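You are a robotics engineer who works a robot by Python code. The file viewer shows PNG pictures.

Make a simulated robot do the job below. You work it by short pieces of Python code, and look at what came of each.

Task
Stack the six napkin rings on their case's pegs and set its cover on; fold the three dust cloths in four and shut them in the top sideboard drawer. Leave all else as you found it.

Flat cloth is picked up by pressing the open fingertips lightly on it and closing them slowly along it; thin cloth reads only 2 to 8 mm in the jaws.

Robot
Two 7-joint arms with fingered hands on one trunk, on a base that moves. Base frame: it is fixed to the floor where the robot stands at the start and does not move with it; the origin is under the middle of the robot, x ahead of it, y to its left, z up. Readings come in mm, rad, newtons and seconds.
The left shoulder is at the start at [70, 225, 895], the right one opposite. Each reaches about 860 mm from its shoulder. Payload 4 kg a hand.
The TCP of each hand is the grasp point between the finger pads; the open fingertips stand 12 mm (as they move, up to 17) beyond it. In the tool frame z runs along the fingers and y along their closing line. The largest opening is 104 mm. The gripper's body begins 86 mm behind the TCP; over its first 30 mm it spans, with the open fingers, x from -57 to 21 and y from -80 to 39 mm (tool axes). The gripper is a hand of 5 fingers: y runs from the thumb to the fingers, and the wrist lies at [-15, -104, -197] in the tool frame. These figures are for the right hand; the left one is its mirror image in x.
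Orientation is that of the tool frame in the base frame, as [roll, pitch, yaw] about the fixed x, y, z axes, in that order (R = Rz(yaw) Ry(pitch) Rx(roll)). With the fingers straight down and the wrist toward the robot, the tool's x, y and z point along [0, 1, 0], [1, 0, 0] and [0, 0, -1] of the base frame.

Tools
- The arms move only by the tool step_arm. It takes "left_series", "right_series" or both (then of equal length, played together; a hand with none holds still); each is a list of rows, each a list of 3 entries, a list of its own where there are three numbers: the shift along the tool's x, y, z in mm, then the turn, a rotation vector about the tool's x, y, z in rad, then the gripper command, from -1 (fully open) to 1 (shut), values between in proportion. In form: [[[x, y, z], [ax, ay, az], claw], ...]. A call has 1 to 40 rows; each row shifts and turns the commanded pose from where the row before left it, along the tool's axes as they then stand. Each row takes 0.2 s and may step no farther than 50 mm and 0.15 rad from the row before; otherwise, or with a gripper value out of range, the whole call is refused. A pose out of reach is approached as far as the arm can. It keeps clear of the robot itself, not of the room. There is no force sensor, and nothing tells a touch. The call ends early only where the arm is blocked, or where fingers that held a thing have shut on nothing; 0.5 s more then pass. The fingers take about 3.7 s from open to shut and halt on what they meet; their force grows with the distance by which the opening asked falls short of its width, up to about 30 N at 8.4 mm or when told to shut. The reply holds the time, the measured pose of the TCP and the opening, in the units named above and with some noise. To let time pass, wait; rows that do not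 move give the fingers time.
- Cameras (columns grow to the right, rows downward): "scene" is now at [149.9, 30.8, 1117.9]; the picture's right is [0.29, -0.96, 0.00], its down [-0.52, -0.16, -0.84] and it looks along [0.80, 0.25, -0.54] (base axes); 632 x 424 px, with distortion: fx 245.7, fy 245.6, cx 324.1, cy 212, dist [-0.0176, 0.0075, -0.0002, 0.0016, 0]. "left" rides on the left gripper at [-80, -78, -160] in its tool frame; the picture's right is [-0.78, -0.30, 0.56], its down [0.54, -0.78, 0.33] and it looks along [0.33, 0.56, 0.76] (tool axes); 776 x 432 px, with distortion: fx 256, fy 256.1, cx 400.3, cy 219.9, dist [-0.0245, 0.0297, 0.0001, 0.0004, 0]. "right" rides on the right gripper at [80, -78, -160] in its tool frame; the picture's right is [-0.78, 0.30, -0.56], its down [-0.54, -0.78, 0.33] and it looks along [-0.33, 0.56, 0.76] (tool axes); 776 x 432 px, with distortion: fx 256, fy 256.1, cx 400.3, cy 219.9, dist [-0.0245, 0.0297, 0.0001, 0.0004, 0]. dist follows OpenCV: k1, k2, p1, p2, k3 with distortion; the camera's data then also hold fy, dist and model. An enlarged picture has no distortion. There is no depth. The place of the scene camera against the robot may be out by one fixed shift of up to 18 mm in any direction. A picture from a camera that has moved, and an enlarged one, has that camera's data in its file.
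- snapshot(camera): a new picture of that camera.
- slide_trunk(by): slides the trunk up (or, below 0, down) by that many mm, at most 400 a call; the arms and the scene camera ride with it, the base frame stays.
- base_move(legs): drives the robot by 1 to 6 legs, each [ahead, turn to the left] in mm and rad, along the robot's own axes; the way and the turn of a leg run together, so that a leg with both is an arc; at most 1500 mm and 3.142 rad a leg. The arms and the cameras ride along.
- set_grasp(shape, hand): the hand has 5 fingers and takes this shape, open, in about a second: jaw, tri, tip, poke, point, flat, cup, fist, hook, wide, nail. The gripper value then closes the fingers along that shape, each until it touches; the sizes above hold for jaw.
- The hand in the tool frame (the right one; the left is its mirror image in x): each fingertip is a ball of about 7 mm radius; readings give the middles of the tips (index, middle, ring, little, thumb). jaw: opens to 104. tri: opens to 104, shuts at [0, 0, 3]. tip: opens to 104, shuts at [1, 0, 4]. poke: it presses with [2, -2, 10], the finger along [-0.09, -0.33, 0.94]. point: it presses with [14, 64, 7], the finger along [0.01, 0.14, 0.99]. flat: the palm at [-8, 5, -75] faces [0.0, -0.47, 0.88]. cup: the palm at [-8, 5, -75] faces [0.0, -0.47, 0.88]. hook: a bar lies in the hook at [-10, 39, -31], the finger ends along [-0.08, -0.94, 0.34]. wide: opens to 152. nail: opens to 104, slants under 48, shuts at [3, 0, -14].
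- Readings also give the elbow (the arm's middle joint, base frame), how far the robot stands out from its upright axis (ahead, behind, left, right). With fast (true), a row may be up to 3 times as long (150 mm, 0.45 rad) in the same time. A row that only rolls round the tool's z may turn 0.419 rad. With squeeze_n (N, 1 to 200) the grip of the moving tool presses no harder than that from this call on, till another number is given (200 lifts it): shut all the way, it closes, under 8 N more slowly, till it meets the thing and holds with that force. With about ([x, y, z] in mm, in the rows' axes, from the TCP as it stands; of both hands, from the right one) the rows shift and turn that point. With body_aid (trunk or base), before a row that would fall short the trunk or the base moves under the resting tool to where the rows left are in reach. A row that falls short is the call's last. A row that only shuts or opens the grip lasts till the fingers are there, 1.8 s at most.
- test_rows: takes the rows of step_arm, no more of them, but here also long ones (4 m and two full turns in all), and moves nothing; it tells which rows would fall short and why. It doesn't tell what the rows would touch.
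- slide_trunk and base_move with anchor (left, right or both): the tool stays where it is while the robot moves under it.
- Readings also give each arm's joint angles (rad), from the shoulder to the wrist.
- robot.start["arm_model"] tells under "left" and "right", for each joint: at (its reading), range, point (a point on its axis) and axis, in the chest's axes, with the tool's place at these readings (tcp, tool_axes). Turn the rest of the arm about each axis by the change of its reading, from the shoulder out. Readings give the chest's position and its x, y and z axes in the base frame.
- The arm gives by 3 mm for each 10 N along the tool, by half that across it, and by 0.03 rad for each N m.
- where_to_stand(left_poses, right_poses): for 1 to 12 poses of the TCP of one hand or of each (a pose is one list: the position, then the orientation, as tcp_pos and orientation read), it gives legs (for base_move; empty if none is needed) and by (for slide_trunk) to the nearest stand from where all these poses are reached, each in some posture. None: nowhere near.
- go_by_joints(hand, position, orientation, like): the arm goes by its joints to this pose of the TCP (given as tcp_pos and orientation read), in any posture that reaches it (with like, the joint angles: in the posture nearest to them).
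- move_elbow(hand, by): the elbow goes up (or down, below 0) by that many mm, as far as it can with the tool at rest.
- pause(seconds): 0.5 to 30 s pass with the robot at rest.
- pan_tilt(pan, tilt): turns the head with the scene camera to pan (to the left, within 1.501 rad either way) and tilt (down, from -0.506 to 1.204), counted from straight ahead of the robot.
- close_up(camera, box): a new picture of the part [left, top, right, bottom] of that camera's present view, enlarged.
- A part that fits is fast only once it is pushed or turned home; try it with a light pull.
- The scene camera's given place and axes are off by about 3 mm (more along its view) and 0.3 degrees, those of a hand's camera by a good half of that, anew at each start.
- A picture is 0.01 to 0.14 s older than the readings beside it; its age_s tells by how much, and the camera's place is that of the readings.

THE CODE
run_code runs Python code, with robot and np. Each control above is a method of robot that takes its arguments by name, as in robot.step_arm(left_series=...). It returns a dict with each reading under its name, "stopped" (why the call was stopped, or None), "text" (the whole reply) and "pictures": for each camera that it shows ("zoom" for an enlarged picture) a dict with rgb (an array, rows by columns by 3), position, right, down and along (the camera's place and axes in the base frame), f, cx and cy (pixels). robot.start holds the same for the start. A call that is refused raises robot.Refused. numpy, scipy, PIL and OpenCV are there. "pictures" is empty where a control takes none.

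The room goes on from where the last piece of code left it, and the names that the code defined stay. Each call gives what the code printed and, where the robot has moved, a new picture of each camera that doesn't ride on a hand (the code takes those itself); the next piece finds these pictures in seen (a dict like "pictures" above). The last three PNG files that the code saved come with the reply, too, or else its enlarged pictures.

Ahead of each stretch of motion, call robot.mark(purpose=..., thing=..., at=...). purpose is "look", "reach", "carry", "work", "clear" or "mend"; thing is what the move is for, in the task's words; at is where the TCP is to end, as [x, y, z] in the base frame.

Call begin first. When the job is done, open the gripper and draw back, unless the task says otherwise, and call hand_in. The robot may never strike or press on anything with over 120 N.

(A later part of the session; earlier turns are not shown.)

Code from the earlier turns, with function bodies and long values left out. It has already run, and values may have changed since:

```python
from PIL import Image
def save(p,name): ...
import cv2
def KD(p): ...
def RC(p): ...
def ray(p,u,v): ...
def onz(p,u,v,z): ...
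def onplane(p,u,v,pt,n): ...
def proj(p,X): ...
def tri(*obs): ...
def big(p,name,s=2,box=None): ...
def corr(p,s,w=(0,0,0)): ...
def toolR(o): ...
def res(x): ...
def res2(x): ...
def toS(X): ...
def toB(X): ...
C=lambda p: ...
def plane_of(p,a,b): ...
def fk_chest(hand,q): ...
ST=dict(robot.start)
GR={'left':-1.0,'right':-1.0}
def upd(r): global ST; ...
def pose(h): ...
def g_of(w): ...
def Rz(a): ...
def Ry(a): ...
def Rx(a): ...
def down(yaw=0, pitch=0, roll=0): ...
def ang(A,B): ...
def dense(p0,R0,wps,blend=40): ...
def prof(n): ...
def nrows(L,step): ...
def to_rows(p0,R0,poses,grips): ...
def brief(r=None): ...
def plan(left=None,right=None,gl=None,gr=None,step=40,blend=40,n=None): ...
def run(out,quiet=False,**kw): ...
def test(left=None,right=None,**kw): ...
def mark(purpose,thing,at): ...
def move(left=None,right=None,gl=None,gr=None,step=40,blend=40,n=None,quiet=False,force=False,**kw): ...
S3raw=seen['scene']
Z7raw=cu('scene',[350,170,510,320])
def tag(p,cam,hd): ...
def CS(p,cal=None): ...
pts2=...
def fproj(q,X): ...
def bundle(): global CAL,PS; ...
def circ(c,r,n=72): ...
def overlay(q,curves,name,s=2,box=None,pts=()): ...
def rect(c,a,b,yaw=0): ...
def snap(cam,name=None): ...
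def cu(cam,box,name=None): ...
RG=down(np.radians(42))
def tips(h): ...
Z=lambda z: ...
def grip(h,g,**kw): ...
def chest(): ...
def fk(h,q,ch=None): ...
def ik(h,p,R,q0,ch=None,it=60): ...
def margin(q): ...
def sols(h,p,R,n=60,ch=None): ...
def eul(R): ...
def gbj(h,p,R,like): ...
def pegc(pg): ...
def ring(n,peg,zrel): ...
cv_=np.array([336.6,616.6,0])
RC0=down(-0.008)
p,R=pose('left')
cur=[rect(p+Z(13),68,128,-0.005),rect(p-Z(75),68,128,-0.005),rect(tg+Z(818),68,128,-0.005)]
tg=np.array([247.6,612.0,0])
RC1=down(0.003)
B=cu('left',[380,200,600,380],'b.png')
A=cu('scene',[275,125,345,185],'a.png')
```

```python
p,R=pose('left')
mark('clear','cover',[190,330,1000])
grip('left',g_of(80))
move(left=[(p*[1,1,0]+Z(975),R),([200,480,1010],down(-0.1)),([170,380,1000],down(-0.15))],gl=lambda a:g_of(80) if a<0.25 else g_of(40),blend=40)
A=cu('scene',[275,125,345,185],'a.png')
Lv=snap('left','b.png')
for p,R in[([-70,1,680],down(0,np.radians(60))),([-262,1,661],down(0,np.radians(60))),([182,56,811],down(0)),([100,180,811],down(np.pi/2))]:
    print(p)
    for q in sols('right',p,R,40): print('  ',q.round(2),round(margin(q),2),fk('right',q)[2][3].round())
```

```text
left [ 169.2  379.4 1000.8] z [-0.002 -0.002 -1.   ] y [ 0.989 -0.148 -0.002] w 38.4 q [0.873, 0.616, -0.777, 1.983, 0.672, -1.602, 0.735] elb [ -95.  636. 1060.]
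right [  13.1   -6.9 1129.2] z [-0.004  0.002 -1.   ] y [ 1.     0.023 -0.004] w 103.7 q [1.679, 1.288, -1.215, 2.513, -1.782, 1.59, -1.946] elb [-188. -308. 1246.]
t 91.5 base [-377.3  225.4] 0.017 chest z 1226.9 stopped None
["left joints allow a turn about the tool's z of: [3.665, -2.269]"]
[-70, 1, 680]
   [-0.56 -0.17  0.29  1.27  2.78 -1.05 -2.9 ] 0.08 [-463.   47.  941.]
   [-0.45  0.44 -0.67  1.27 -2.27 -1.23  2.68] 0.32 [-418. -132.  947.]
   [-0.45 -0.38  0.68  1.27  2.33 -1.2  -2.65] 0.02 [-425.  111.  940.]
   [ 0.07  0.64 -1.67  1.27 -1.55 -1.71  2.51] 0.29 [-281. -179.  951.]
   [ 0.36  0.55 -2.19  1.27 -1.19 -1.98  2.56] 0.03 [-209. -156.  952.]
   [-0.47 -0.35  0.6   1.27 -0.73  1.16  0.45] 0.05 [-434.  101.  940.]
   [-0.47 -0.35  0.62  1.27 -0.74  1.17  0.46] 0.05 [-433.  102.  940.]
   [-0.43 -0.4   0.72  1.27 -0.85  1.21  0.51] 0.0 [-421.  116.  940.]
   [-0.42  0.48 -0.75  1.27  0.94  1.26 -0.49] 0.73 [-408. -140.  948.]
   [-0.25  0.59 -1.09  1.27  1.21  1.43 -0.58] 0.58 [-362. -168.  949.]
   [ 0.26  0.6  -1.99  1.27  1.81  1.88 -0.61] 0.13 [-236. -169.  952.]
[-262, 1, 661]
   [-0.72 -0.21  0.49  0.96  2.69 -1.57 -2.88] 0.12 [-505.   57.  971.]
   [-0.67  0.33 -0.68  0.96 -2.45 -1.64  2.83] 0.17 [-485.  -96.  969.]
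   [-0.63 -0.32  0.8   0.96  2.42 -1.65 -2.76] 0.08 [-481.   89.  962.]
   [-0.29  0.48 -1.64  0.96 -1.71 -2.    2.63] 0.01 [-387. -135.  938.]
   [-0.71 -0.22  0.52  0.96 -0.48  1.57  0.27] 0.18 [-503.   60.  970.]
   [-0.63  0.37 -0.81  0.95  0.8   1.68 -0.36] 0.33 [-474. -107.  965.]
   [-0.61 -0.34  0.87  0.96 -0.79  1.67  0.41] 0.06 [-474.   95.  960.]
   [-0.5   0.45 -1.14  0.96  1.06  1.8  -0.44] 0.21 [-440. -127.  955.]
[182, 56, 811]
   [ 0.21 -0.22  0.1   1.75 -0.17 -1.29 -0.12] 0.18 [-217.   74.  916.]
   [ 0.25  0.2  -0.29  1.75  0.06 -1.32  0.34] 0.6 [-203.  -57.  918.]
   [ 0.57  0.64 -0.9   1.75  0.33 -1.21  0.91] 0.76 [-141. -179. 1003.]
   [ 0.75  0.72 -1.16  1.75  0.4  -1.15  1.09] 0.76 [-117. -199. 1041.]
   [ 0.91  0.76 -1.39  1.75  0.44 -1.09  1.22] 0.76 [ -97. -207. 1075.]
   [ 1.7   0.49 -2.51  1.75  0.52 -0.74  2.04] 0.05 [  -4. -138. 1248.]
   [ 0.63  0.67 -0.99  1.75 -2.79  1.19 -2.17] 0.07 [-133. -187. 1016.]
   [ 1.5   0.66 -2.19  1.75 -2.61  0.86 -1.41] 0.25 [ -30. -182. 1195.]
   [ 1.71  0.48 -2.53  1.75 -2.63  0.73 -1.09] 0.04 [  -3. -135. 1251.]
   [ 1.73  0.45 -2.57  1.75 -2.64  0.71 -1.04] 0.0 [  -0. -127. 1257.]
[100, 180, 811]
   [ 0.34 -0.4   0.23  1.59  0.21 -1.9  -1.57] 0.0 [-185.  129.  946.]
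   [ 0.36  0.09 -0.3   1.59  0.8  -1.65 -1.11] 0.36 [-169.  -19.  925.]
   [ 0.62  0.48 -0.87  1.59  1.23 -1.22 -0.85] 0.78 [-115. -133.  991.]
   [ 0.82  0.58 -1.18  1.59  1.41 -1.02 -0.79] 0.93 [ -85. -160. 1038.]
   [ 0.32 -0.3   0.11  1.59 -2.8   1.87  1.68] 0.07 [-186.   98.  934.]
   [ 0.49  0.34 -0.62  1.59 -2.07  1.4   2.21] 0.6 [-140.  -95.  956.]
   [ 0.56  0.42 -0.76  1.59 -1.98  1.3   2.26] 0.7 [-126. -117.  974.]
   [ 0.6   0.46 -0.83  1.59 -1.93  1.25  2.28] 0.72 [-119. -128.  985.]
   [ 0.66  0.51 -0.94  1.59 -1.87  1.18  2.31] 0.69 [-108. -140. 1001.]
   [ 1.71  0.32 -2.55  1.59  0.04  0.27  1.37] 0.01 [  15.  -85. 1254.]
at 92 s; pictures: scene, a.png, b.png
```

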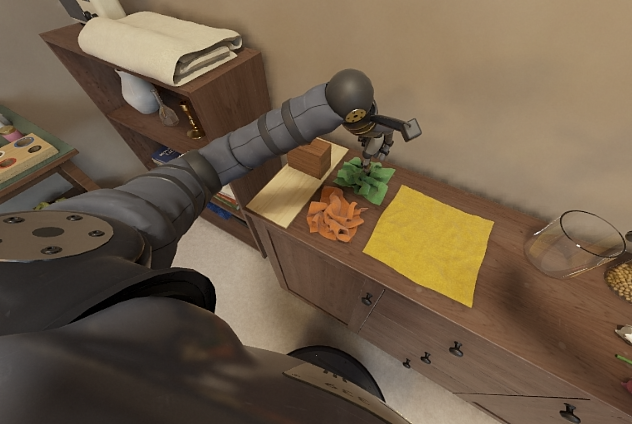

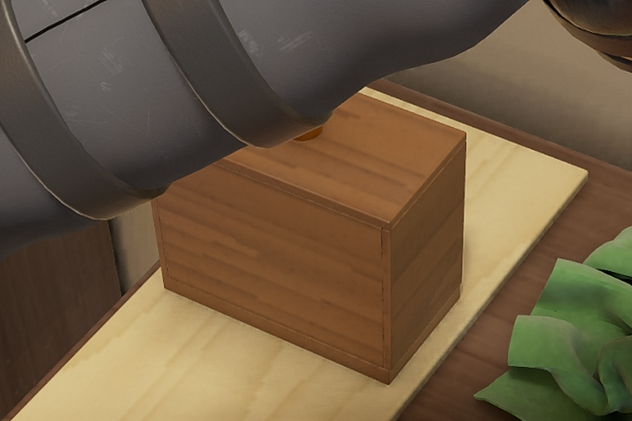

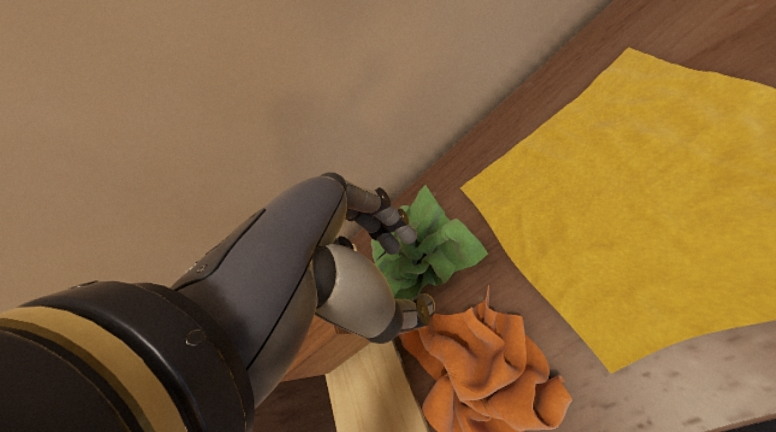

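```python
qn=np.array(ST['right_joint angles'])
RK=down(0,np.radians(60))
def simq(h,qs,qe,n=9):
    for a in np.linspace(0,1,n):
        t,Q,P_,_=fk(h,qs+(qe-qs)*a); print('   ',t.round(),'z',Q[:,2].round(2),'cam',(t+Q@[80 if h=='right' else -80,-78,-160]).round(),'elb',P_[3].round(),'wr',P_[5].round())
for pe in([-110,1,715],[-150,-40,800]):
    for like in([-0.42,0.48,-0.75,1.27,0.94,1.26,-0.49],[-0.5,0.2,-0.1,1.27,0.1,1.1,0]):
        qe,e=ik('right',np.array(pe,float),RK,like); print(qe.round(2),e); simq('right',qn,qe)
test(right=[([-30,-80,950],down(0,0.4)),([-130,-20,780],RK),([-70,1,688],RK),([-22,1,661],RK)])
```

```text
[-0.56  0.55 -0.74  1.45  0.94  1.29 -0.57] 8.727644009740655e-07
    [  13.   -7. 1129.] z [-0.  0. -1.] cam [ -66.   71. 1289.] elb [-188. -308. 1246.] wr [ -90.  -25. 1327.]
    [ -45.   47. 1069.] z [-0.51  0.27 -0.81] cam [ -17.   81. 1260.] elb [-160. -296. 1211.] wr [ -34.  -21. 1282.]
    [-102.   99. 1059.] z [-0.8   0.5  -0.32] cam [  31.   85. 1202.] elb [-145. -282. 1163.] wr [   9.  -17. 1215.]
    [-124.  138. 1081.] z [-0.73  0.63  0.26] cam [  61.   85. 1114.] elb [-150. -266. 1108.] wr [  32.  -15. 1129.]
    [-102.  157. 1099.] z [-0.32  0.64  0.7 ] cam [  55.   86. 1007.] elb [-175. -248. 1052.] wr [  27.  -13. 1031.]
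    [ -48.  151. 1077.] z [0.26 0.54 0.8 ] cam [  7.  87. 901.] elb [-222. -229. 1004.] wr [-12. -12. 929.]
    [ -3. 119. 995.] z [0.76 0.37 0.53] cam [-74.  90. 816.] elb [-286. -208.  972.] wr [-86. -13. 835.]
    [-12.  66. 861.] z [0.98 0.17 0.02] cam [-176.   90.  758.] elb [-361. -186.  961.] wr [-196.  -14.  762.]
    [-110.    1.  715.] z [ 0.87 -0.   -0.5 ] cam [-288.   81.  727.] elb [-440. -162.  974.] wr [-333.  -14.  723.]
[-0.76  0.09 -0.06  1.45  0.16  1.01 -0.08] 6.103766792202368e-06
    [  13.   -7. 1129.] z [-0.  0. -1.] cam [ -66.   71. 1289.] elb [-188. -308. 1246.] wr [ -90.  -25. 1327.]
    [ -16.   70. 1087.] z [-0.39  0.33 -0.86] cam [ -14.   92. 1281.] elb [-144. -288. 1206.] wr [ -37.  -10. 1295.]
    [ -49.  140. 1077.] z [-0.65  0.61 -0.45] cam [  45.  101. 1244.] elb [-122. -262. 1144.] wr [   9.    2. 1243.]
    [ -61.  192. 1092.] z [-0.62  0.77  0.11] cam [  94.  100. 1167.] elb [-129. -231. 1070.] wr [  41.    9. 1170.]
    [ -39.  213. 1105.] z [-0.27  0.77  0.57] cam [ 108.   95. 1055.] elb [-169. -197.  999.] wr [  50.   10. 1077.]
    [   9.  198. 1080.] z [0.28 0.63 0.73] cam [ 70.  91. 929.] elb [-238. -159.  945.] wr [ 25.   4. 970.]
    [ 45. 150. 995.] z [0.77 0.4  0.49] cam [-21.  90. 821.] elb [-328. -118.  920.] wr [-45.  -4. 860.]
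    [ 17.  79. 858.] z [0.99 0.17 0.01] cam [-146.   90.  752.] elb [-425.  -76.  930.] wr [-167.  -12.  769.]
    [-110.    1.  715.] z [ 0.87 -0.   -0.5 ] cam [-288.   81.  727.] elb [-514.  -32.  975.] wr [-333.  -14.  723.]
[-0.83  0.78 -0.65  1.8   1.    1.33 -0.65] 6.194127960772363e-05
    [  13.   -7. 1129.] z [-0.  0. -1.] cam [ -66.   71. 1289.] elb [-188. -308. 1246.] wr [ -90.  -25. 1327.]
    [ -64.   42. 1061.] z [-0.54  0.25 -0.8 ] cam [ -32.   79. 1250.] elb [-169. -300. 1209.] wr [ -46.  -23. 1274.]
    [-139.   87. 1052.] z [-0.84  0.45 -0.3 ] cam [  -1.   81. 1190.] elb [-164. -291. 1162.] wr [ -17.  -22. 1205.]
    [-178.  119. 1083.] z [-0.77  0.56  0.3 ] cam [  12.   80. 1108.] elb [-178. -282. 1112.] wr [  -9.  -22. 1123.]
    [-165.  132. 1116.] z [-0.34  0.58  0.74] cam [  -7.   77. 1015.] elb [-211. -272. 1066.] wr [ -26.  -24. 1035.]
    [-115.  122. 1110.] z [0.25 0.5  0.83] cam [-60.  74. 929.] elb [-263. -261. 1031.] wr [-73. -29. 950.]
    [ -67.   87. 1045.] z [0.76 0.35 0.54] cam [-140.   69.  864.] elb [-327. -250. 1014.] wr [-149.  -35.  877.]
    [-67.  31. 928.] z [0.99 0.17 0.03] cam [-232.   59.  827.] elb [-398. -238. 1020.] wr [-252.  -44.  826.]
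    [-150.  -40.  800.] z [ 0.87 -0.   -0.5 ] cam [-328.   40.  812.] elb [-467. -225. 1051.] wr [-373.  -55.  808.]
[-1.04  0.17  0.02  1.8   0.21  0.93 -0.04] 7.146795645711728e-05
    [  13.   -7. 1129.] z [-0.  0. -1.] cam [ -66.   71. 1289.] elb [-188. -308. 1246.] wr [ -90.  -25. 1327.]
    [ -34.   73. 1078.] z [-0.42  0.33 -0.85] cam [ -28.   95. 1272.] elb [-148. -289. 1202.] wr [ -48.   -8. 1286.]
    [ -86.  143. 1069.] z [-0.69  0.59 -0.41] cam [  16.  106. 1231.] elb [-132. -266. 1135.] wr [ -15.    5. 1230.]
    [-114.  192. 1093.] z [-0.66  0.73  0.16] cam [  50.  107. 1157.] elb [-150. -239. 1059.] wr [   2.   13. 1159.]
    [ -99.  209. 1118.] z [-0.28  0.73  0.63] cam [  51.  101. 1055.] elb [-204. -208.  991.] wr [  -2.   12. 1075.]
    [ -54.  189. 1107.] z [0.29 0.59 0.75] cam [  4.  93. 947.] elb [-288. -175.  948.] wr [-36.   3. 984.]
    [ -16.  135. 1036.] z [0.78 0.38 0.49] cam [-87.  84. 861.] elb [-389. -139.  940.] wr [-108.  -13.  896.]
    [-37.  54. 918.] z [ 0.99  0.17 -0.01] cam [-203.   69.  816.] elb [-490. -101.  974.] wr [-223.  -34.  830.]
    [-150.  -40.  800.] z [ 0.87 -0.   -0.5 ] cam [-328.   40.  812.] elb [-573.  -61. 1046.] wr [-373.  -55.  808.]
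17 right hand would fall short: row 1, 2, 3, 4, 5, 6, 7, 8, 9, 10, 11, 12, 13, 14, 15, 16, 17 (row 1: joint 4 at its end (1 is at the shoulder); short by 13.0 mm and 0.035 rad; another posture of the arm reaches the last pose; with body_aid the robot looks for a place from which the rows are in reach)
right fingertips at the last pose, as now bent (base frame): [[599.0, 203.0, 710.0], [610.0, 190.0, 710.0], [617.0, 174.0, 712.0], [612.0, 152.0, 720.0], [554.0, 164.0, 609.0]]
at 92 s; pictures: scene
```

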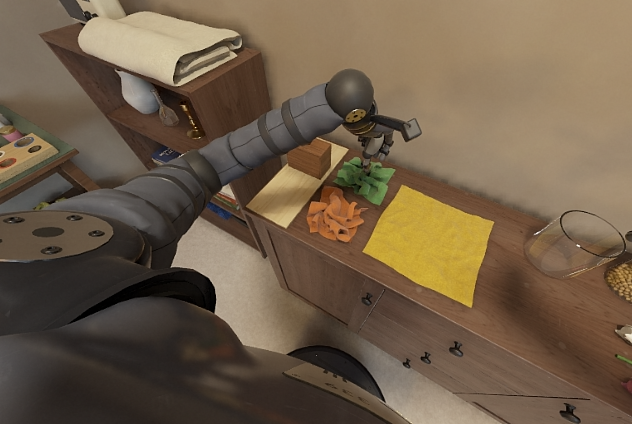

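```python
pe=np.array([165,0,950.])
qe,e=ik('right',pe,down(0),[0.7,0.7,-0.8,2.0,0.4,-1.5,0.9]); print(qe.round(2),e); simq('right',qn,qe,11)
for n,uv in dict(yFL=(613,372),yBL=(461,187),yBR=(629,47)).items():
    print(n,tri(*[(CS(p_),u,v) for p_,u,v in pts2[n]+[(Lv,*uv)]]))
print(onz(CS(S3raw),560,266,800),onz(CS(S3raw),580,238,930))
```

```text
[ 0.67  0.84 -0.7   2.03  0.62 -1.46  0.82] 7.497239496092102e-07
    [  13.   -7. 1129.] z [-0.  0. -1.] cam [ -66.   71. 1289.] elb [-188. -308. 1246.] wr [ -90.  -25. 1327.]
    [ -10.   89. 1135.] z [-0.21  0.47 -0.85] cam [ -46.   81. 1327.] elb [-174. -303. 1236.] wr [ -71.  -21. 1320.]
    [ -30.  164. 1183.] z [-0.37  0.82 -0.43] cam [  -9.   68. 1352.] elb [-160. -296. 1223.] wr [ -52.  -19. 1311.]
    [ -23.  203. 1256.] z [-0.32  0.94  0.12] cam [  39.   42. 1347.] elb [-148. -290. 1208.] wr [ -34.  -16. 1299.]
    [  21.  203. 1324.] z [-0.02  0.81  0.59] cam [  81.   18. 1308.] elb [-139. -283. 1190.] wr [ -16.  -14. 1285.]
    [  95.  171. 1357.] z [0.42 0.5  0.76] cam [ 102.    9. 1248.] elb [-132. -275. 1170.] wr [   1.  -12. 1269.]
    [ 175.  120. 1336.] z [0.82 0.14 0.56] cam [  98.   18. 1189.] elb [-127. -267. 1149.] wr [  16.  -11. 1250.]
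    [ 237.   68. 1263.] z [ 0.99 -0.12  0.08] cam [  80.   40. 1150.] elb [-126. -259. 1126.] wr [  30.  -11. 1228.]
    [ 258.   28. 1157.] z [ 0.86 -0.22 -0.47] cam [  67.   64. 1134.] elb [-128. -250. 1103.] wr [  43.  -11. 1204.]
    [ 232.    6. 1044.] z [ 0.48 -0.16 -0.86] cam [  71.   78. 1127.] elb [-134. -241. 1079.] wr [  53.  -13. 1177.]
    [165.  -0. 950.] z [ 0. -0. -1.] cam [  87.   80. 1110.] elb [-143. -231. 1056.] wr [  61.  -15. 1147.]
yFL (array([ 47.486, 321.984, 806.923]), [0.6, 0.6, 1.1, 1.9])
yBL (array([331.134, 311.44 , 804.329]), [0.8, 0.6, 0.9, 1.9])
yBR (array([322.478,  32.568, 809.761]), [0.3, 0.1, 0.4])
[ 271.19  -141.386  800.   ] [253.062 -90.334 930.   ]
at 92 s; pictures: none, as the robot has not moved
```

```python
mark('reach','yellow dust cloth',[182,57,811])
gbj('right',[172,20,950],down(0),qe)
r=upd(robot.set_grasp(shape='tri',hand='right')); GR['right']=-1
yl=np.array([189.0,298,0]); yr=np.array([182.3,57,0]); RY=down(-0.028)
mark('reach','yellow dust cloth',yl+Z(811))
move(left=[(yl+Z(900),RY),(yl+Z(835),RY)],right=[(yr+Z(890),RY),(yr+Z(835),RY)],gl=g_of(40),gr=g_of(40),n=10)
print(ST['left_fingertips'],ST['right_fingertips'])
Lv=snap('left');Rv=snap('right');
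yc=[PS[n] for n in('yFL','yFR','yBR','yBL','yFL')]
overlay(CS(Lv),[yc],'a.png',1.5,pts=tips('left'));overlay(CS(Rv),[yc],'b.png',1.5,pts=tips('right'))
```

```text
left [ 168.9  380.  1000.7] z [-0.002 -0.004 -1.   ] y [ 0.989 -0.15  -0.002] w 38.4 q [0.871, 0.62, -0.775, 1.984, 0.674, -1.6, 0.733] elb [ -95.  636. 1059.]
right [172.   20.3 949.6] z [-0.002  0.    -1.   ] y [ 1.    -0.002 -0.002] w 103.7 q [0.703, 0.768, -0.728, 2.002, 0.583, -1.501, 0.833] elb [-128. -214. 1048.]
t 97.0 base [-377.3  225.4] 0.017 chest z 1226.6 stopped None
left [189.7 299.2 834.9] z [-0.     0.003 -1.   ] y [ 1.    -0.028 -0.   ] w 38.4 q [0.705, 0.372, -1.011, 1.656, 0.265, -1.353, 0.941] elb [-103.  560.  994.]
right [182.7  56.6 835.7] z [ 0. -0. -1.] y [ 1.    -0.031  0.   ] w 39.5 q [0.585, 0.632, -0.862, 1.801, 0.34, -1.3, 0.916] elb [-137. -178. 1003.]
t 100.4 base [-377.3  225.4] 0.017 chest z 1225.6 stopped None
["left joints allow a turn about the tool's z of: [2.618, -1.396]", "right joints allow a turn about the tool's z of: [1.222, -3.491]"]
[[-8.4, 26.8, 3.6], [9.3, 27.4, 3.6], [25.0, -7.1, -54.5], [36.2, -8.0, -61.7], [0.4, -27.7, 2.8]] [[9.0, 26.9, 3.1], [-9.2, 27.7, 4.5], [-24.7, -6.7, -55.0], [-36.2, -8.6, -61.6], [0.3, -27.6, 2.7]]
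at 100 s; pictures: scene, a.png, b.png
```

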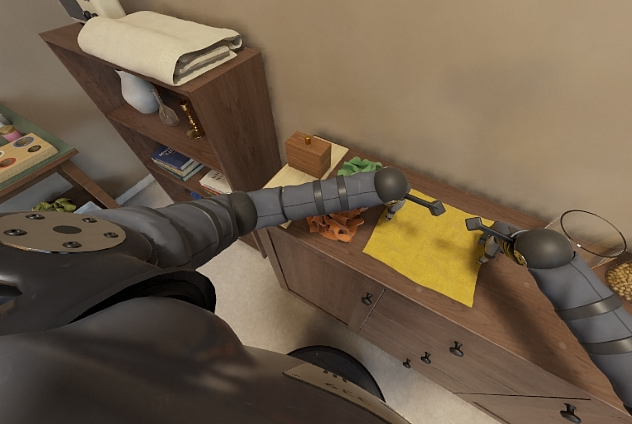

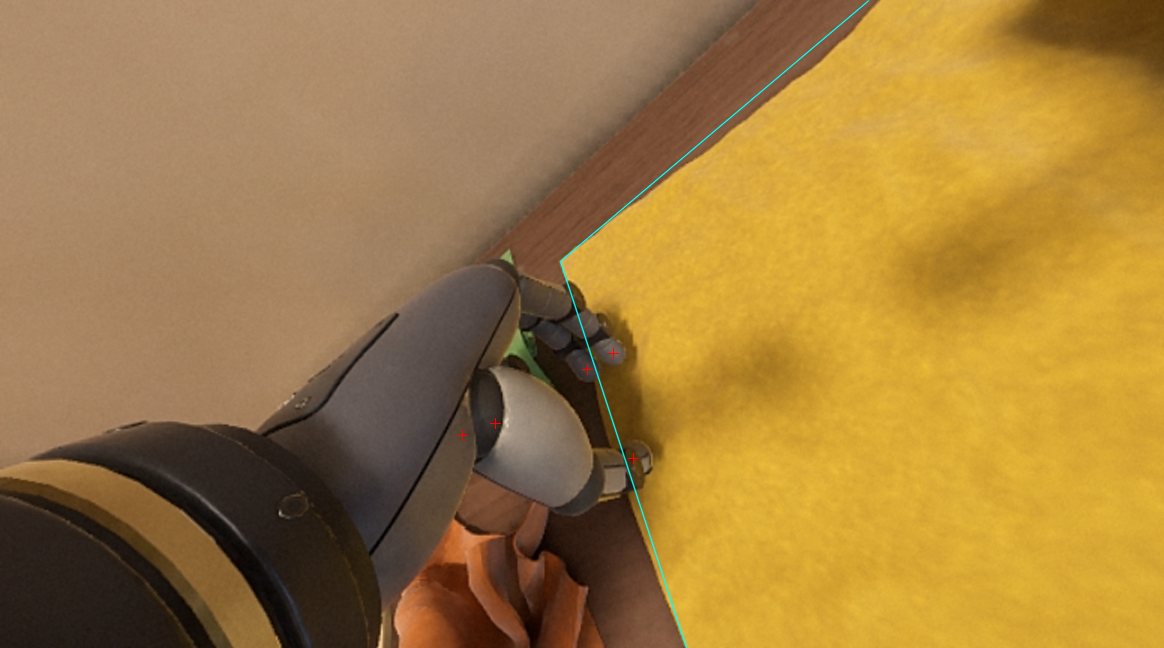

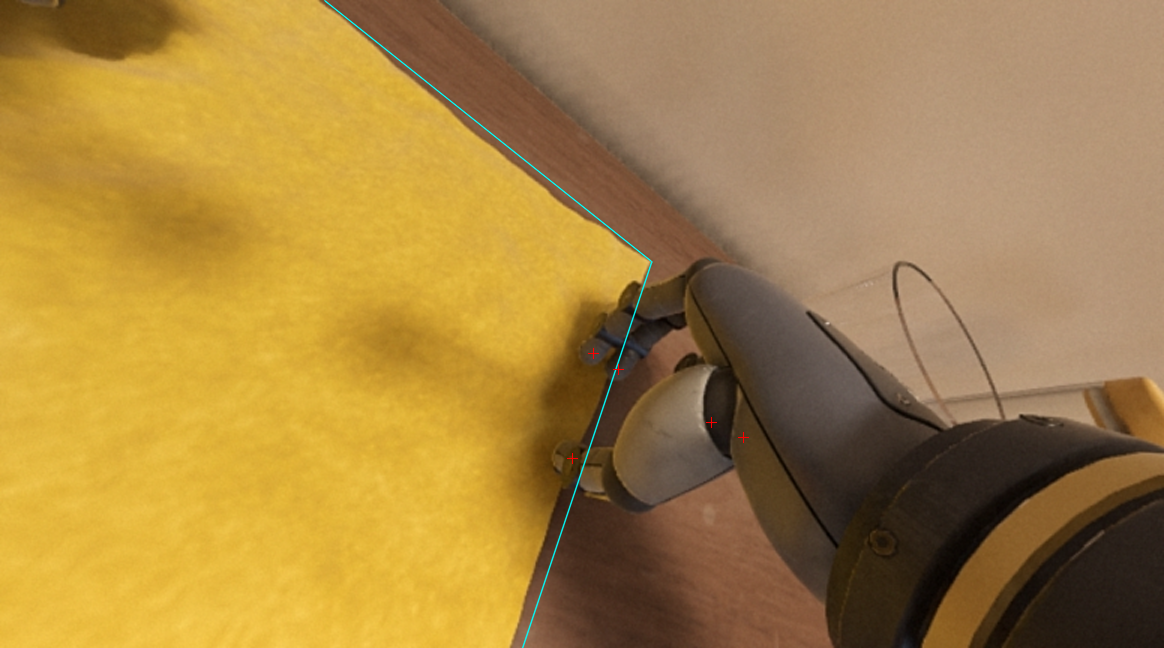

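```python
print(onz(CS(Rv),708/1.5,514/1.5,800.5), onz(CS(Z7raw),535,323,800.5), tri((CS(Rv),708/1.5,514/1.5),(CS(Z7raw),535,323)))
yr=np.array([182.3,62,0])
move(left=[(yl+Z(812),RY)],right=[(yr+Z(812),RY)],step=10,quiet=True)
brief();print(ST['left_fingertips'],ST['right_fingertips'])
cu('left',[330,180,500,340],'a.png');cu('right',[300,180,470,340],'b.png');
```

```text
[170.088 -68.119 800.5  ] [148.148 -29.311 800.5  ] (array([151.117, -30.678, 820.074]), [15.1, 15.1])
left [189.3 297.2 813.1] z [ 0.004  0.004 -1.   ] y [ 1.    -0.028  0.004] w 38.8 q [0.677, 0.36, -1.023, 1.611, 0.232, -1.299, 0.949] elb [-109.  556.  987.]
right [181.8  62.2 813.3] z [ 0.002 -0.    -1.   ] y [ 1.    -0.021  0.002] w 39.9 q [0.559, 0.609, -0.88, 1.754, 0.304, -1.246, 0.92] elb [-141. -171.  995.]
t 101.6 base [-377.3  225.4] 0.017 chest z 1225.8 stopped None
[[-8.4, 26.8, 3.6], [9.3, 27.4, 3.6], [25.0, -7.1, -54.5], [36.2, -8.0, -61.7], [0.4, -27.7, 2.8]] [[9.0, 26.9, 3.1], [-9.2, 27.7, 4.5], [-24.7, -6.7, -55.0], [-36.2, -8.6, -61.6], [0.3, -27.6, 2.7]]
at 102 s; pictures: scene, a.png, b.png
```

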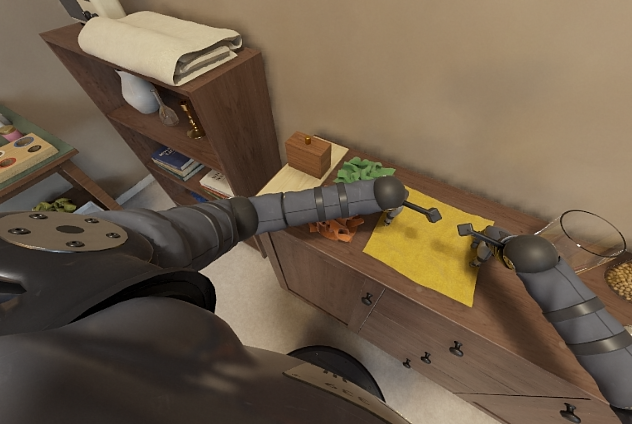

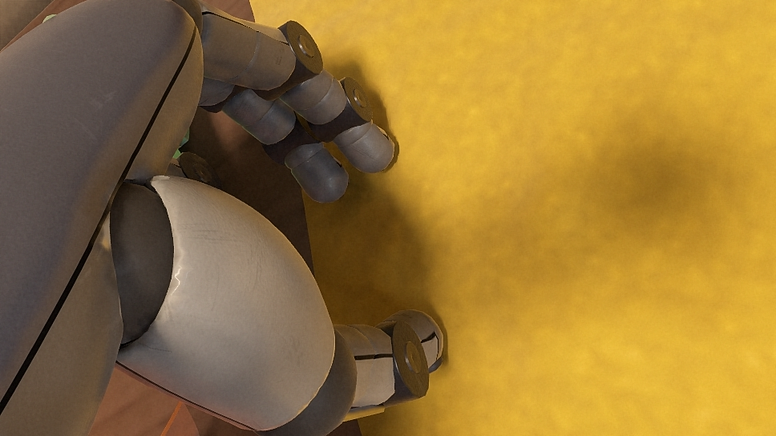

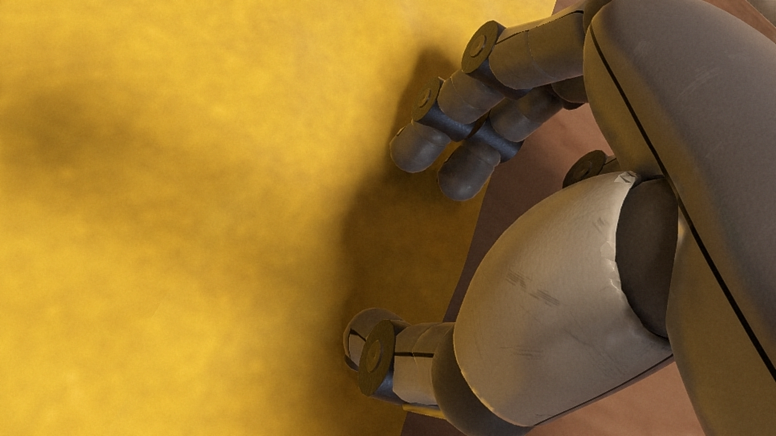

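```python
def close_rows(w0,dz=0,step=5.0):
    ws=list(np.arange(w0-step,9,-step))
    rows=[[[0,0,dz],[0,0,0],g_of(w0)]] if dz else []
    return rows+[[[0,0,0],[0,0,0],g_of(w)] for w in ws]+[[[0,0,0],[0,0,0],1.0]]
rows=close_rows(40,2.0)
r=run({'left_series':rows,'right_series':rows},squeeze_n=200)
print(ST['left_fingertips'],ST['right_fingertips'])
cu('left',[330,180,500,340],'a.png');cu('right',[300,180,470,340],'b.png');cu('scene',[350,170,510,320],'c.png');
```

```text
left [189.7 297.9 812.6] z [ 0.009 -0.    -1.   ] y [ 1.    -0.028  0.009] w 0.0 q [0.674, 0.365, -1.021, 1.614, 0.229, -1.292, 0.953] elb [-110.  557.  986.]
right [182.5  62.4 813.4] z [ 0.006  0.004 -1.   ] y [ 1.    -0.021  0.006] w 0.0 q [0.557, 0.609, -0.878, 1.758, 0.298, -1.244, 0.922] elb [-142. -172.  995.]
t 106.1 base [-377.3  225.4] 0.017 chest z 1225.5 stopped stopped in row 8 (right hand): the held thing left the tool; the commanded pose is now the measured one
["left joints allow a turn about the tool's z of: [2.443, -1.571]", "right joints allow a turn about the tool's z of: [1.745, -3.491]", 'stopped in row 8 (right hand): the held thing left the tool; the commanded pose is now the measured one']
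[[-9.9, 3.4, 3.7], [9.9, -8.3, -1.0], [25.8, -7.4, -62.5], [35.8, -8.9, -67.7], [-1.3, 6.8, 0.3]] [[10.3, 4.7, 5.0], [-8.7, -1.4, 3.3], [-24.9, -5.1, -64.4], [-36.6, -5.8, -69.2], [0.1, 2.5, 1.7]]
at 109 s; pictures: scene, a.png, b.png, c.png
```

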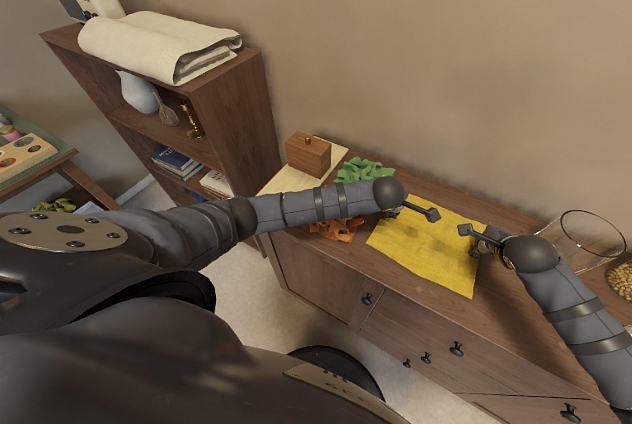

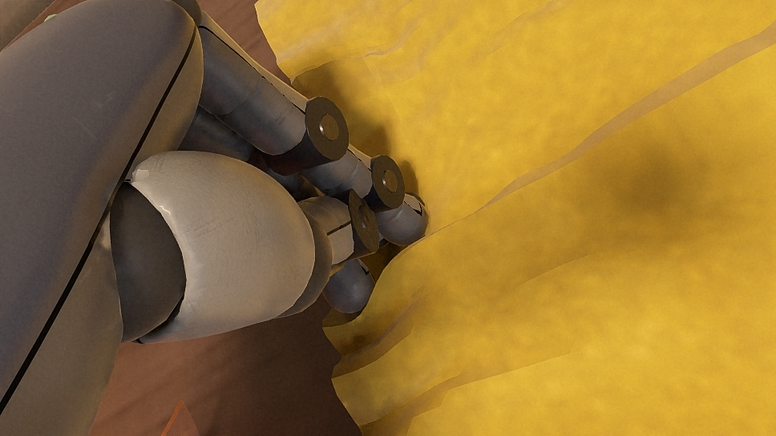

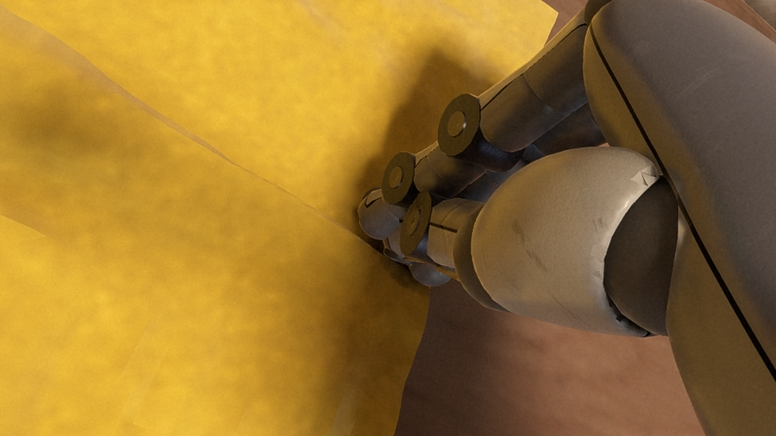

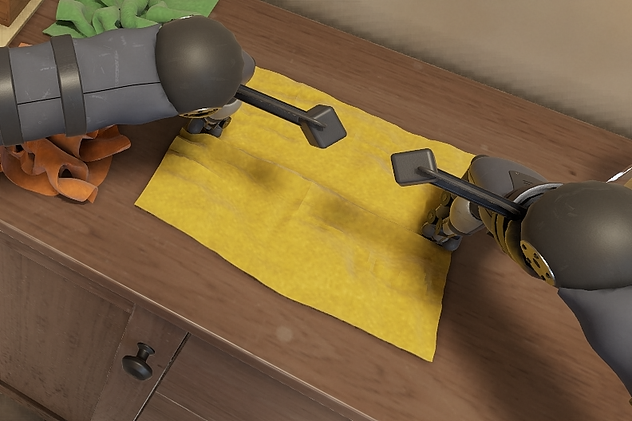

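```python
cu('scene',[365,185,425,235],'a.png');cu('scene',[445,220,505,275],'b.png');Lv=snap('left','c.png')
```

```text
at 112 s; pictures: a.png, b.png, c.png
```

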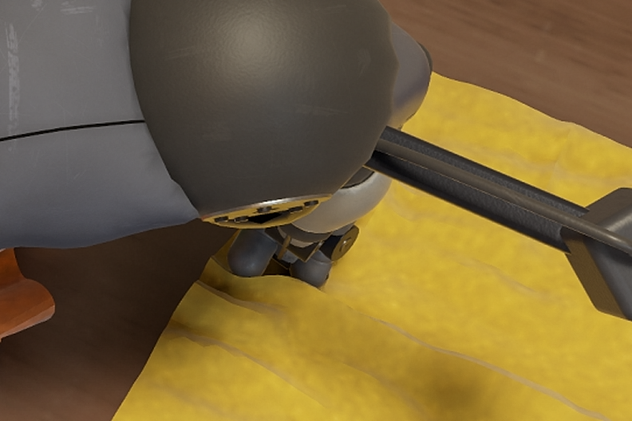

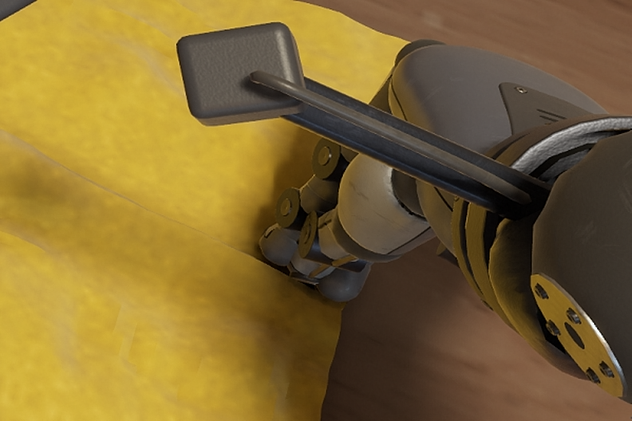

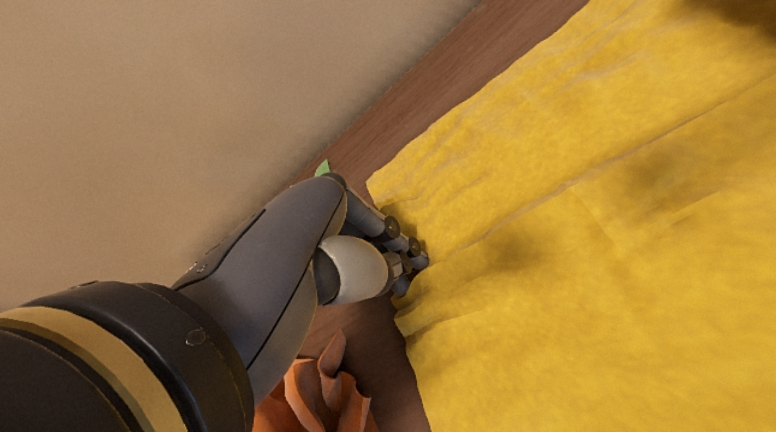

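```python
mark('work','yellow dust cloth',yl+Z(845))
move(left=[(yl+Z(845),RY)],right=[(yr+Z(845),RY)],step=10)
print(ST['left_fingertips'],ST['right_fingertips'])
cu('left',[330,180,500,340],'a.png');cu('right',[300,180,470,340],'b.png');cu('scene',[350,170,510,320],'c.png');
```

```text
left [190.  297.3 844.6] z [ 0.    -0.005 -1.   ] y [ 1.    -0.028  0.   ] w 0.0 q [0.707, 0.368, -0.99, 1.672, 0.274, -1.372, 0.93] elb [-102.  559.  994.]
right [182.7  62.2 844.7] z [-0.    -0.002 -1.   ] y [ 1.   -0.03 -0.  ] w 0.0 q [0.593, 0.616, -0.853, 1.815, 0.339, -1.333, 0.911] elb [-134. -174. 1003.]
t 114.3 base [-377.3  225.4] 0.017 chest z 1225.6 stopped None
["left joints allow a turn about the tool's z of: [2.618, -1.222]", "right joints allow a turn about the tool's z of: [1.047, -3.491]"]
[[-11.2, 5.5, 5.0], [9.7, -5.9, -0.8], [24.8, -7.0, -58.1], [34.9, -7.9, -63.6], [-0.1, 3.5, -0.1]] [[10.3, 4.7, 5.0], [-10.1, 1.8, 3.4], [-24.8, -6.1, -60.3], [-37.0, -8.0, -66.3], [1.1, -1.9, 0.4]]
at 114 s; pictures: scene, a.png, b.png, c.png
```

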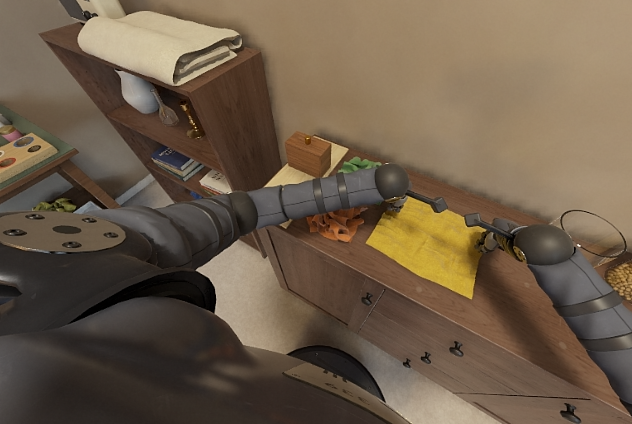

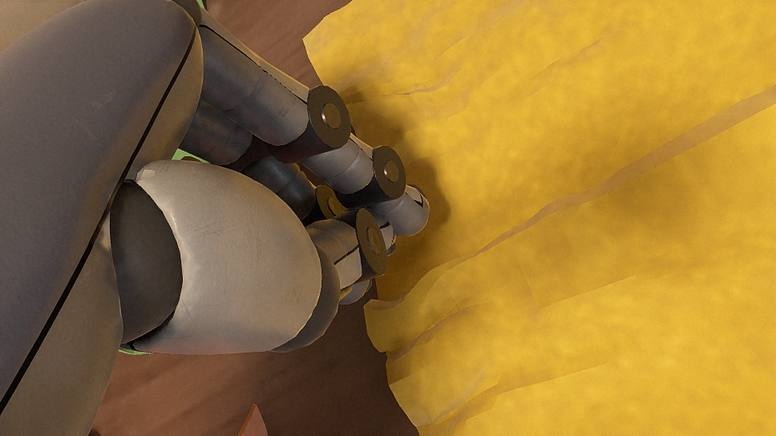

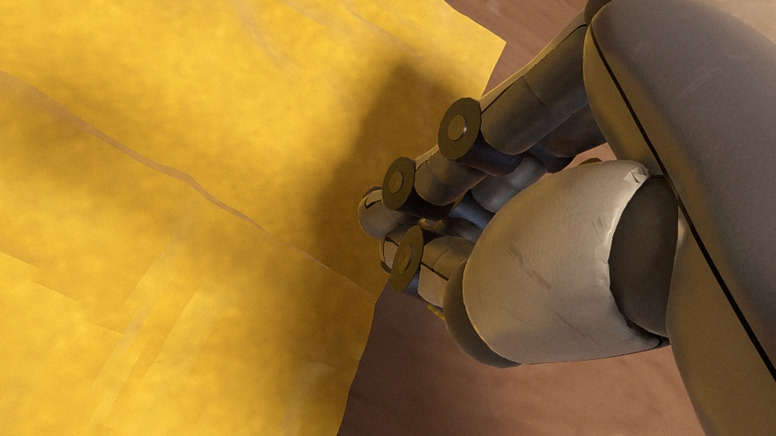

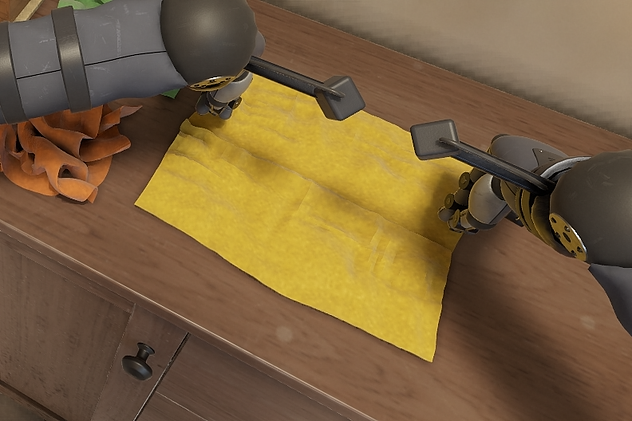

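```python
mark('mend','yellow dust cloth',yl+Z(811))
upd(robot.set_grasp(shape='jaw',hand='left'));upd(robot.set_grasp(shape='jaw',hand='right'));GR['left']=GR['right']=-1
def ortho(ps,name,z=805,ur=(-20,420),vr=(-40,560),s=2,pts=(),ret=False):
    ims=[]
    for p in (ps if isinstance(ps,list) else [ps]):
        q=CS(p); U,V=np.meshgrid(np.arange(ur[1],ur[0],-1/s),np.arange(vr[1],vr[0],-1/s),indexing='ij')
        X=np.stack([U,V,np.full_like(U,z)],-1).reshape(-1,3); Xc=(X-q['position'])@RC(q); x=Xc[:,:2]/np.maximum(Xc[:,2:],1e-3)
        if 'dist' in q:
            k=q['dist'];r2=(x**2).sum(1,keepdims=True); x=x*(1+k[0]*r2+k[1]*r2*r2)+np.stack([2*k[2]*x[:,0]*x[:,1]+k[3]*(r2[:,0]+2*x[:,0]**2),k[2]*(r2[:,0]+2*x[:,1]**2)+2*k[3]*x[:,0]*x[:,1]],1)
        mx=(q['f']*x[:,0]+q['cx']).reshape(U.shape).astype(np.float32); my=(q.get('fy',q['f'])*x[:,1]+q['cy']).reshape(U.shape).astype(np.float32)
        im=cv2.remap(q['rgb'],mx,my,cv2.INTER_CUBIC); raw=im.copy()
        for u in range(int(np.ceil(ur[0]/50))*50,ur[1],50):
            y=int((ur[1]-u)*s); cv2.putText(im,str(u),(2,y-2),0,0.45,(255,255,255),1)
            for v in range(int(np.ceil(vr[0]/50))*50,vr[1],50):
                x_=int((vr[1]-v)*s); cv2.drawMarker(im,(x_,y),(0,255,255),cv2.MARKER_CROSS,7,1)
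        for v in range(int(np.ceil(vr[0]/50))*50,vr[1],50): cv2.putText(im,str(v),(int((vr[1]-v)*s)-12,12),0,0.45,(255,255,255),1)
        for X in pts: cv2.drawMarker(im,(int((vr[1]-X[1])*s),int((ur[1]-X[0])*s)),(255,0,0),cv2.MARKER_TILTED_CROSS,9,2)
        ims.append(im)
    Image.fromarray(np.concatenate(ims,1)).save(name)
A=cu('scene',[350,170,510,320]);Lv=snap('left');Rv=snap('right')
ortho([A,Lv,Rv],'a.png',ur=(20,360),vr=(10,350),s=1.6)
cu('left',[330,150,560,400],'b.png');cu('right',[240,150,470,400],'c.png');
print(ST['left_fingertips'],ST['right_fingertips'])
```

```text
[[-5.5, 59.0, 3.3], [10.6, 58.9, 4.5], [27.0, 59.2, 0.4], [43.0, 56.5, -18.6], [-0.3, -58.6, 1.3]] [[7.2, 57.2, 3.0], [-12.1, 56.9, 5.6], [-27.8, 51.0, 0.3], [-44.4, 46.8, -14.0], [0.2, -55.8, 1.9]]
at 120 s; pictures: scene, a.png, b.png, c.png
```

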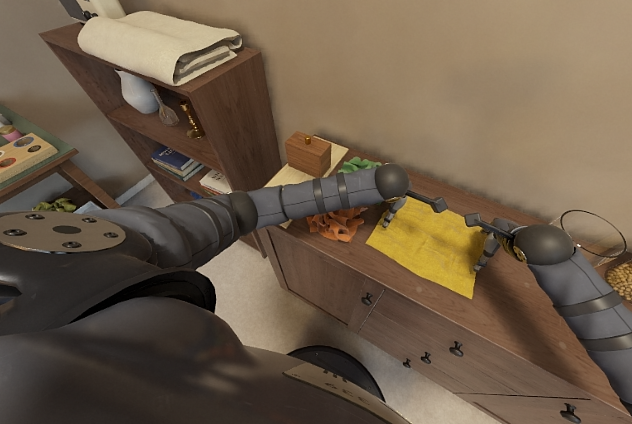

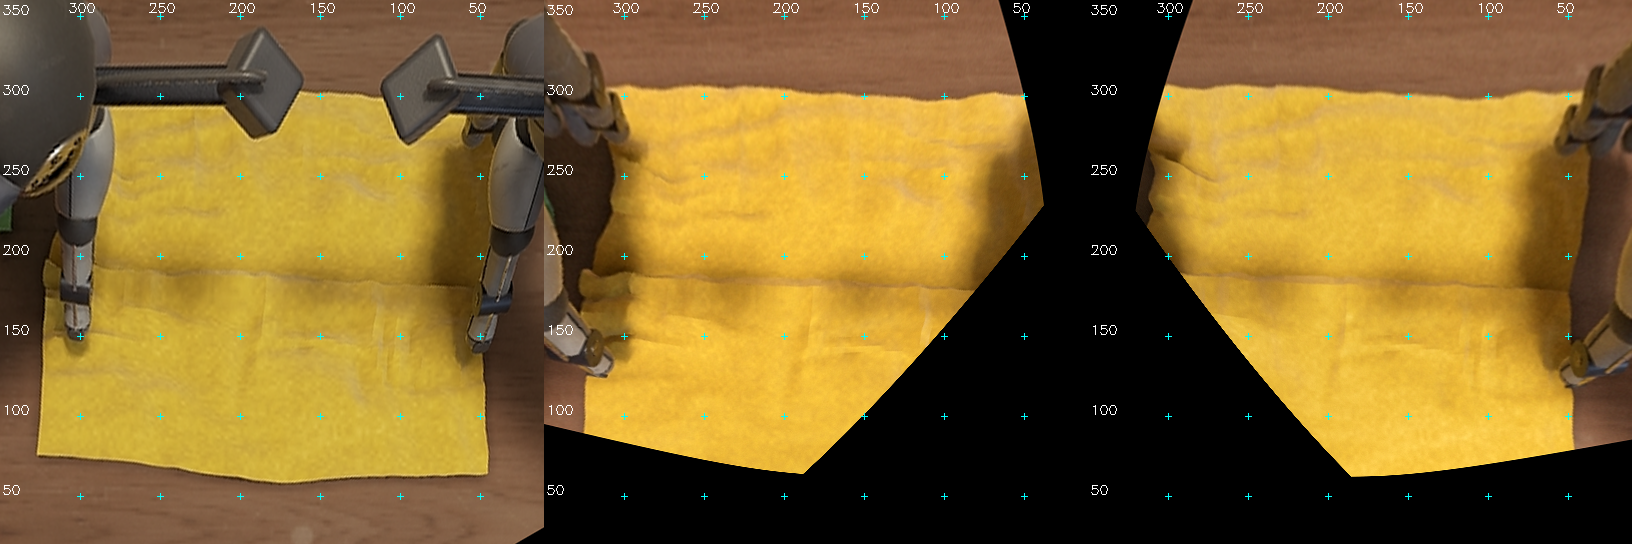

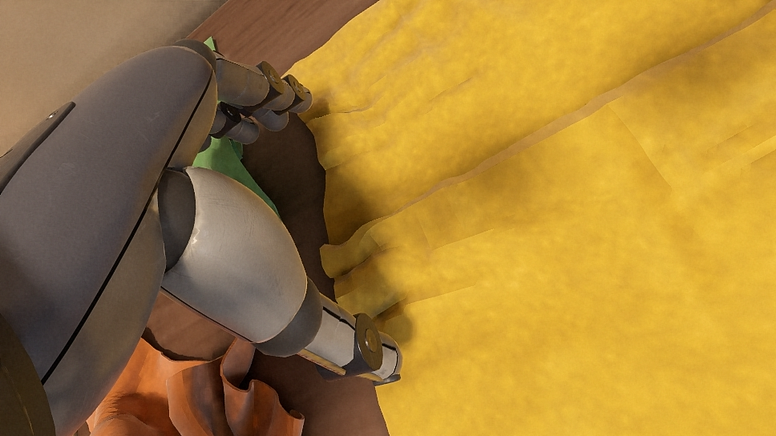

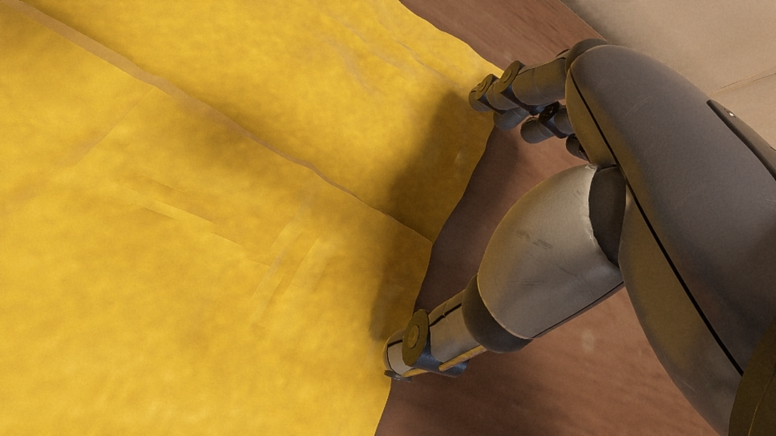

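```python
yl=np.array([186.0,297,0]); yr=np.array([181.0,66,0])
mark('reach','yellow dust cloth',yl+Z(812))
move(left=[(yl+Z(830),RY)],right=[(yr+Z(830),RY)],gl=g_of(50),gr=g_of(50),n=9,quiet=True)
move(left=[(yl+Z(811.8),RY)],right=[(yr+Z(811.8),RY)],step=10)
print(ST['left_fingertips'],ST['right_fingertips'])
rows=[[[0,0,0],[0,0,0],g_of(w)] for w in (46,42,38,34,30,26,22,18)]
r=run({'left_series':rows,'right_series':rows})
print(ST['left_fingertips'],ST['right_fingertips'])
cu('left',[330,180,500,340],'a.png');cu('right',[300,180,470,340],'b.png');cu('scene',[350,170,510,320],'c.png');
```

```text
left [185.9 297.4 813. ] z [ 0.011 -0.    -1.   ] y [ 1.    -0.026  0.011] w 49.0 q [0.66, 0.363, -1.011, 1.627, 0.216, -1.299, 0.949] elb [-114.  557.  984.]
right [180.9  66.4 813.2] z [ 0.004 -0.    -1.   ] y [ 1.    -0.025  0.004] w 49.8 q [0.552, 0.595, -0.873, 1.756, 0.288, -1.255, 0.92] elb [-141. -167.  992.]
t 125.3 base [-377.3  225.4] 0.017 chest z 1225.8 stopped None
["left joints allow a turn about the tool's z of: [2.443, -1.571]", "right joints allow a turn about the tool's z of: [1.571, -3.491]"]
[[-5.9, 31.6, 4.1], [10.9, 31.8, 4.1], [26.7, 33.1, 0.1], [43.5, 33.5, -13.2], [-0.1, -32.1, 2.5]] [[5.6, 31.6, 4.0], [-11.3, 31.3, 4.1], [-26.6, 32.3, 0.5], [-42.6, 34.8, -12.6], [0.1, -32.3, 3.8]]
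left [185.6 296.9 812.2] z [ 0.007 -0.    -1.   ] y [ 1.    -0.026  0.007] w 14.8 q [0.658, 0.361, -1.011, 1.627, 0.216, -1.3, 0.949] elb [-113.  556.  983.]
right [180.8  66.4 812.6] z [ 0.002 -0.    -1.   ] y [ 1.    -0.025  0.002] w 17.9 q [0.55, 0.595, -0.873, 1.758, 0.288, -1.257, 0.92] elb [-141. -167.  992.]
t 128.6 base [-377.3  225.4] 0.017 chest z 1225.6 stopped None
["left joints allow a turn about the tool's z of: [2.443, -1.571]", "right joints allow a turn about the tool's z of: [1.571, -3.491]"]
[[-5.5, 11.0, 3.8], [10.9, 13.5, 3.1], [26.7, 9.5, -0.3], [42.2, 11.8, -12.9], [-1.2, -6.6, -0.2]] [[5.4, 13.1, 3.8], [-10.8, 15.6, 2.8], [-27.3, 13.1, 0.3], [-43.4, 14.9, -11.3], [1.0, -6.7, -0.4]]
at 129 s; pictures: scene, a.png, b.png, c.png
```

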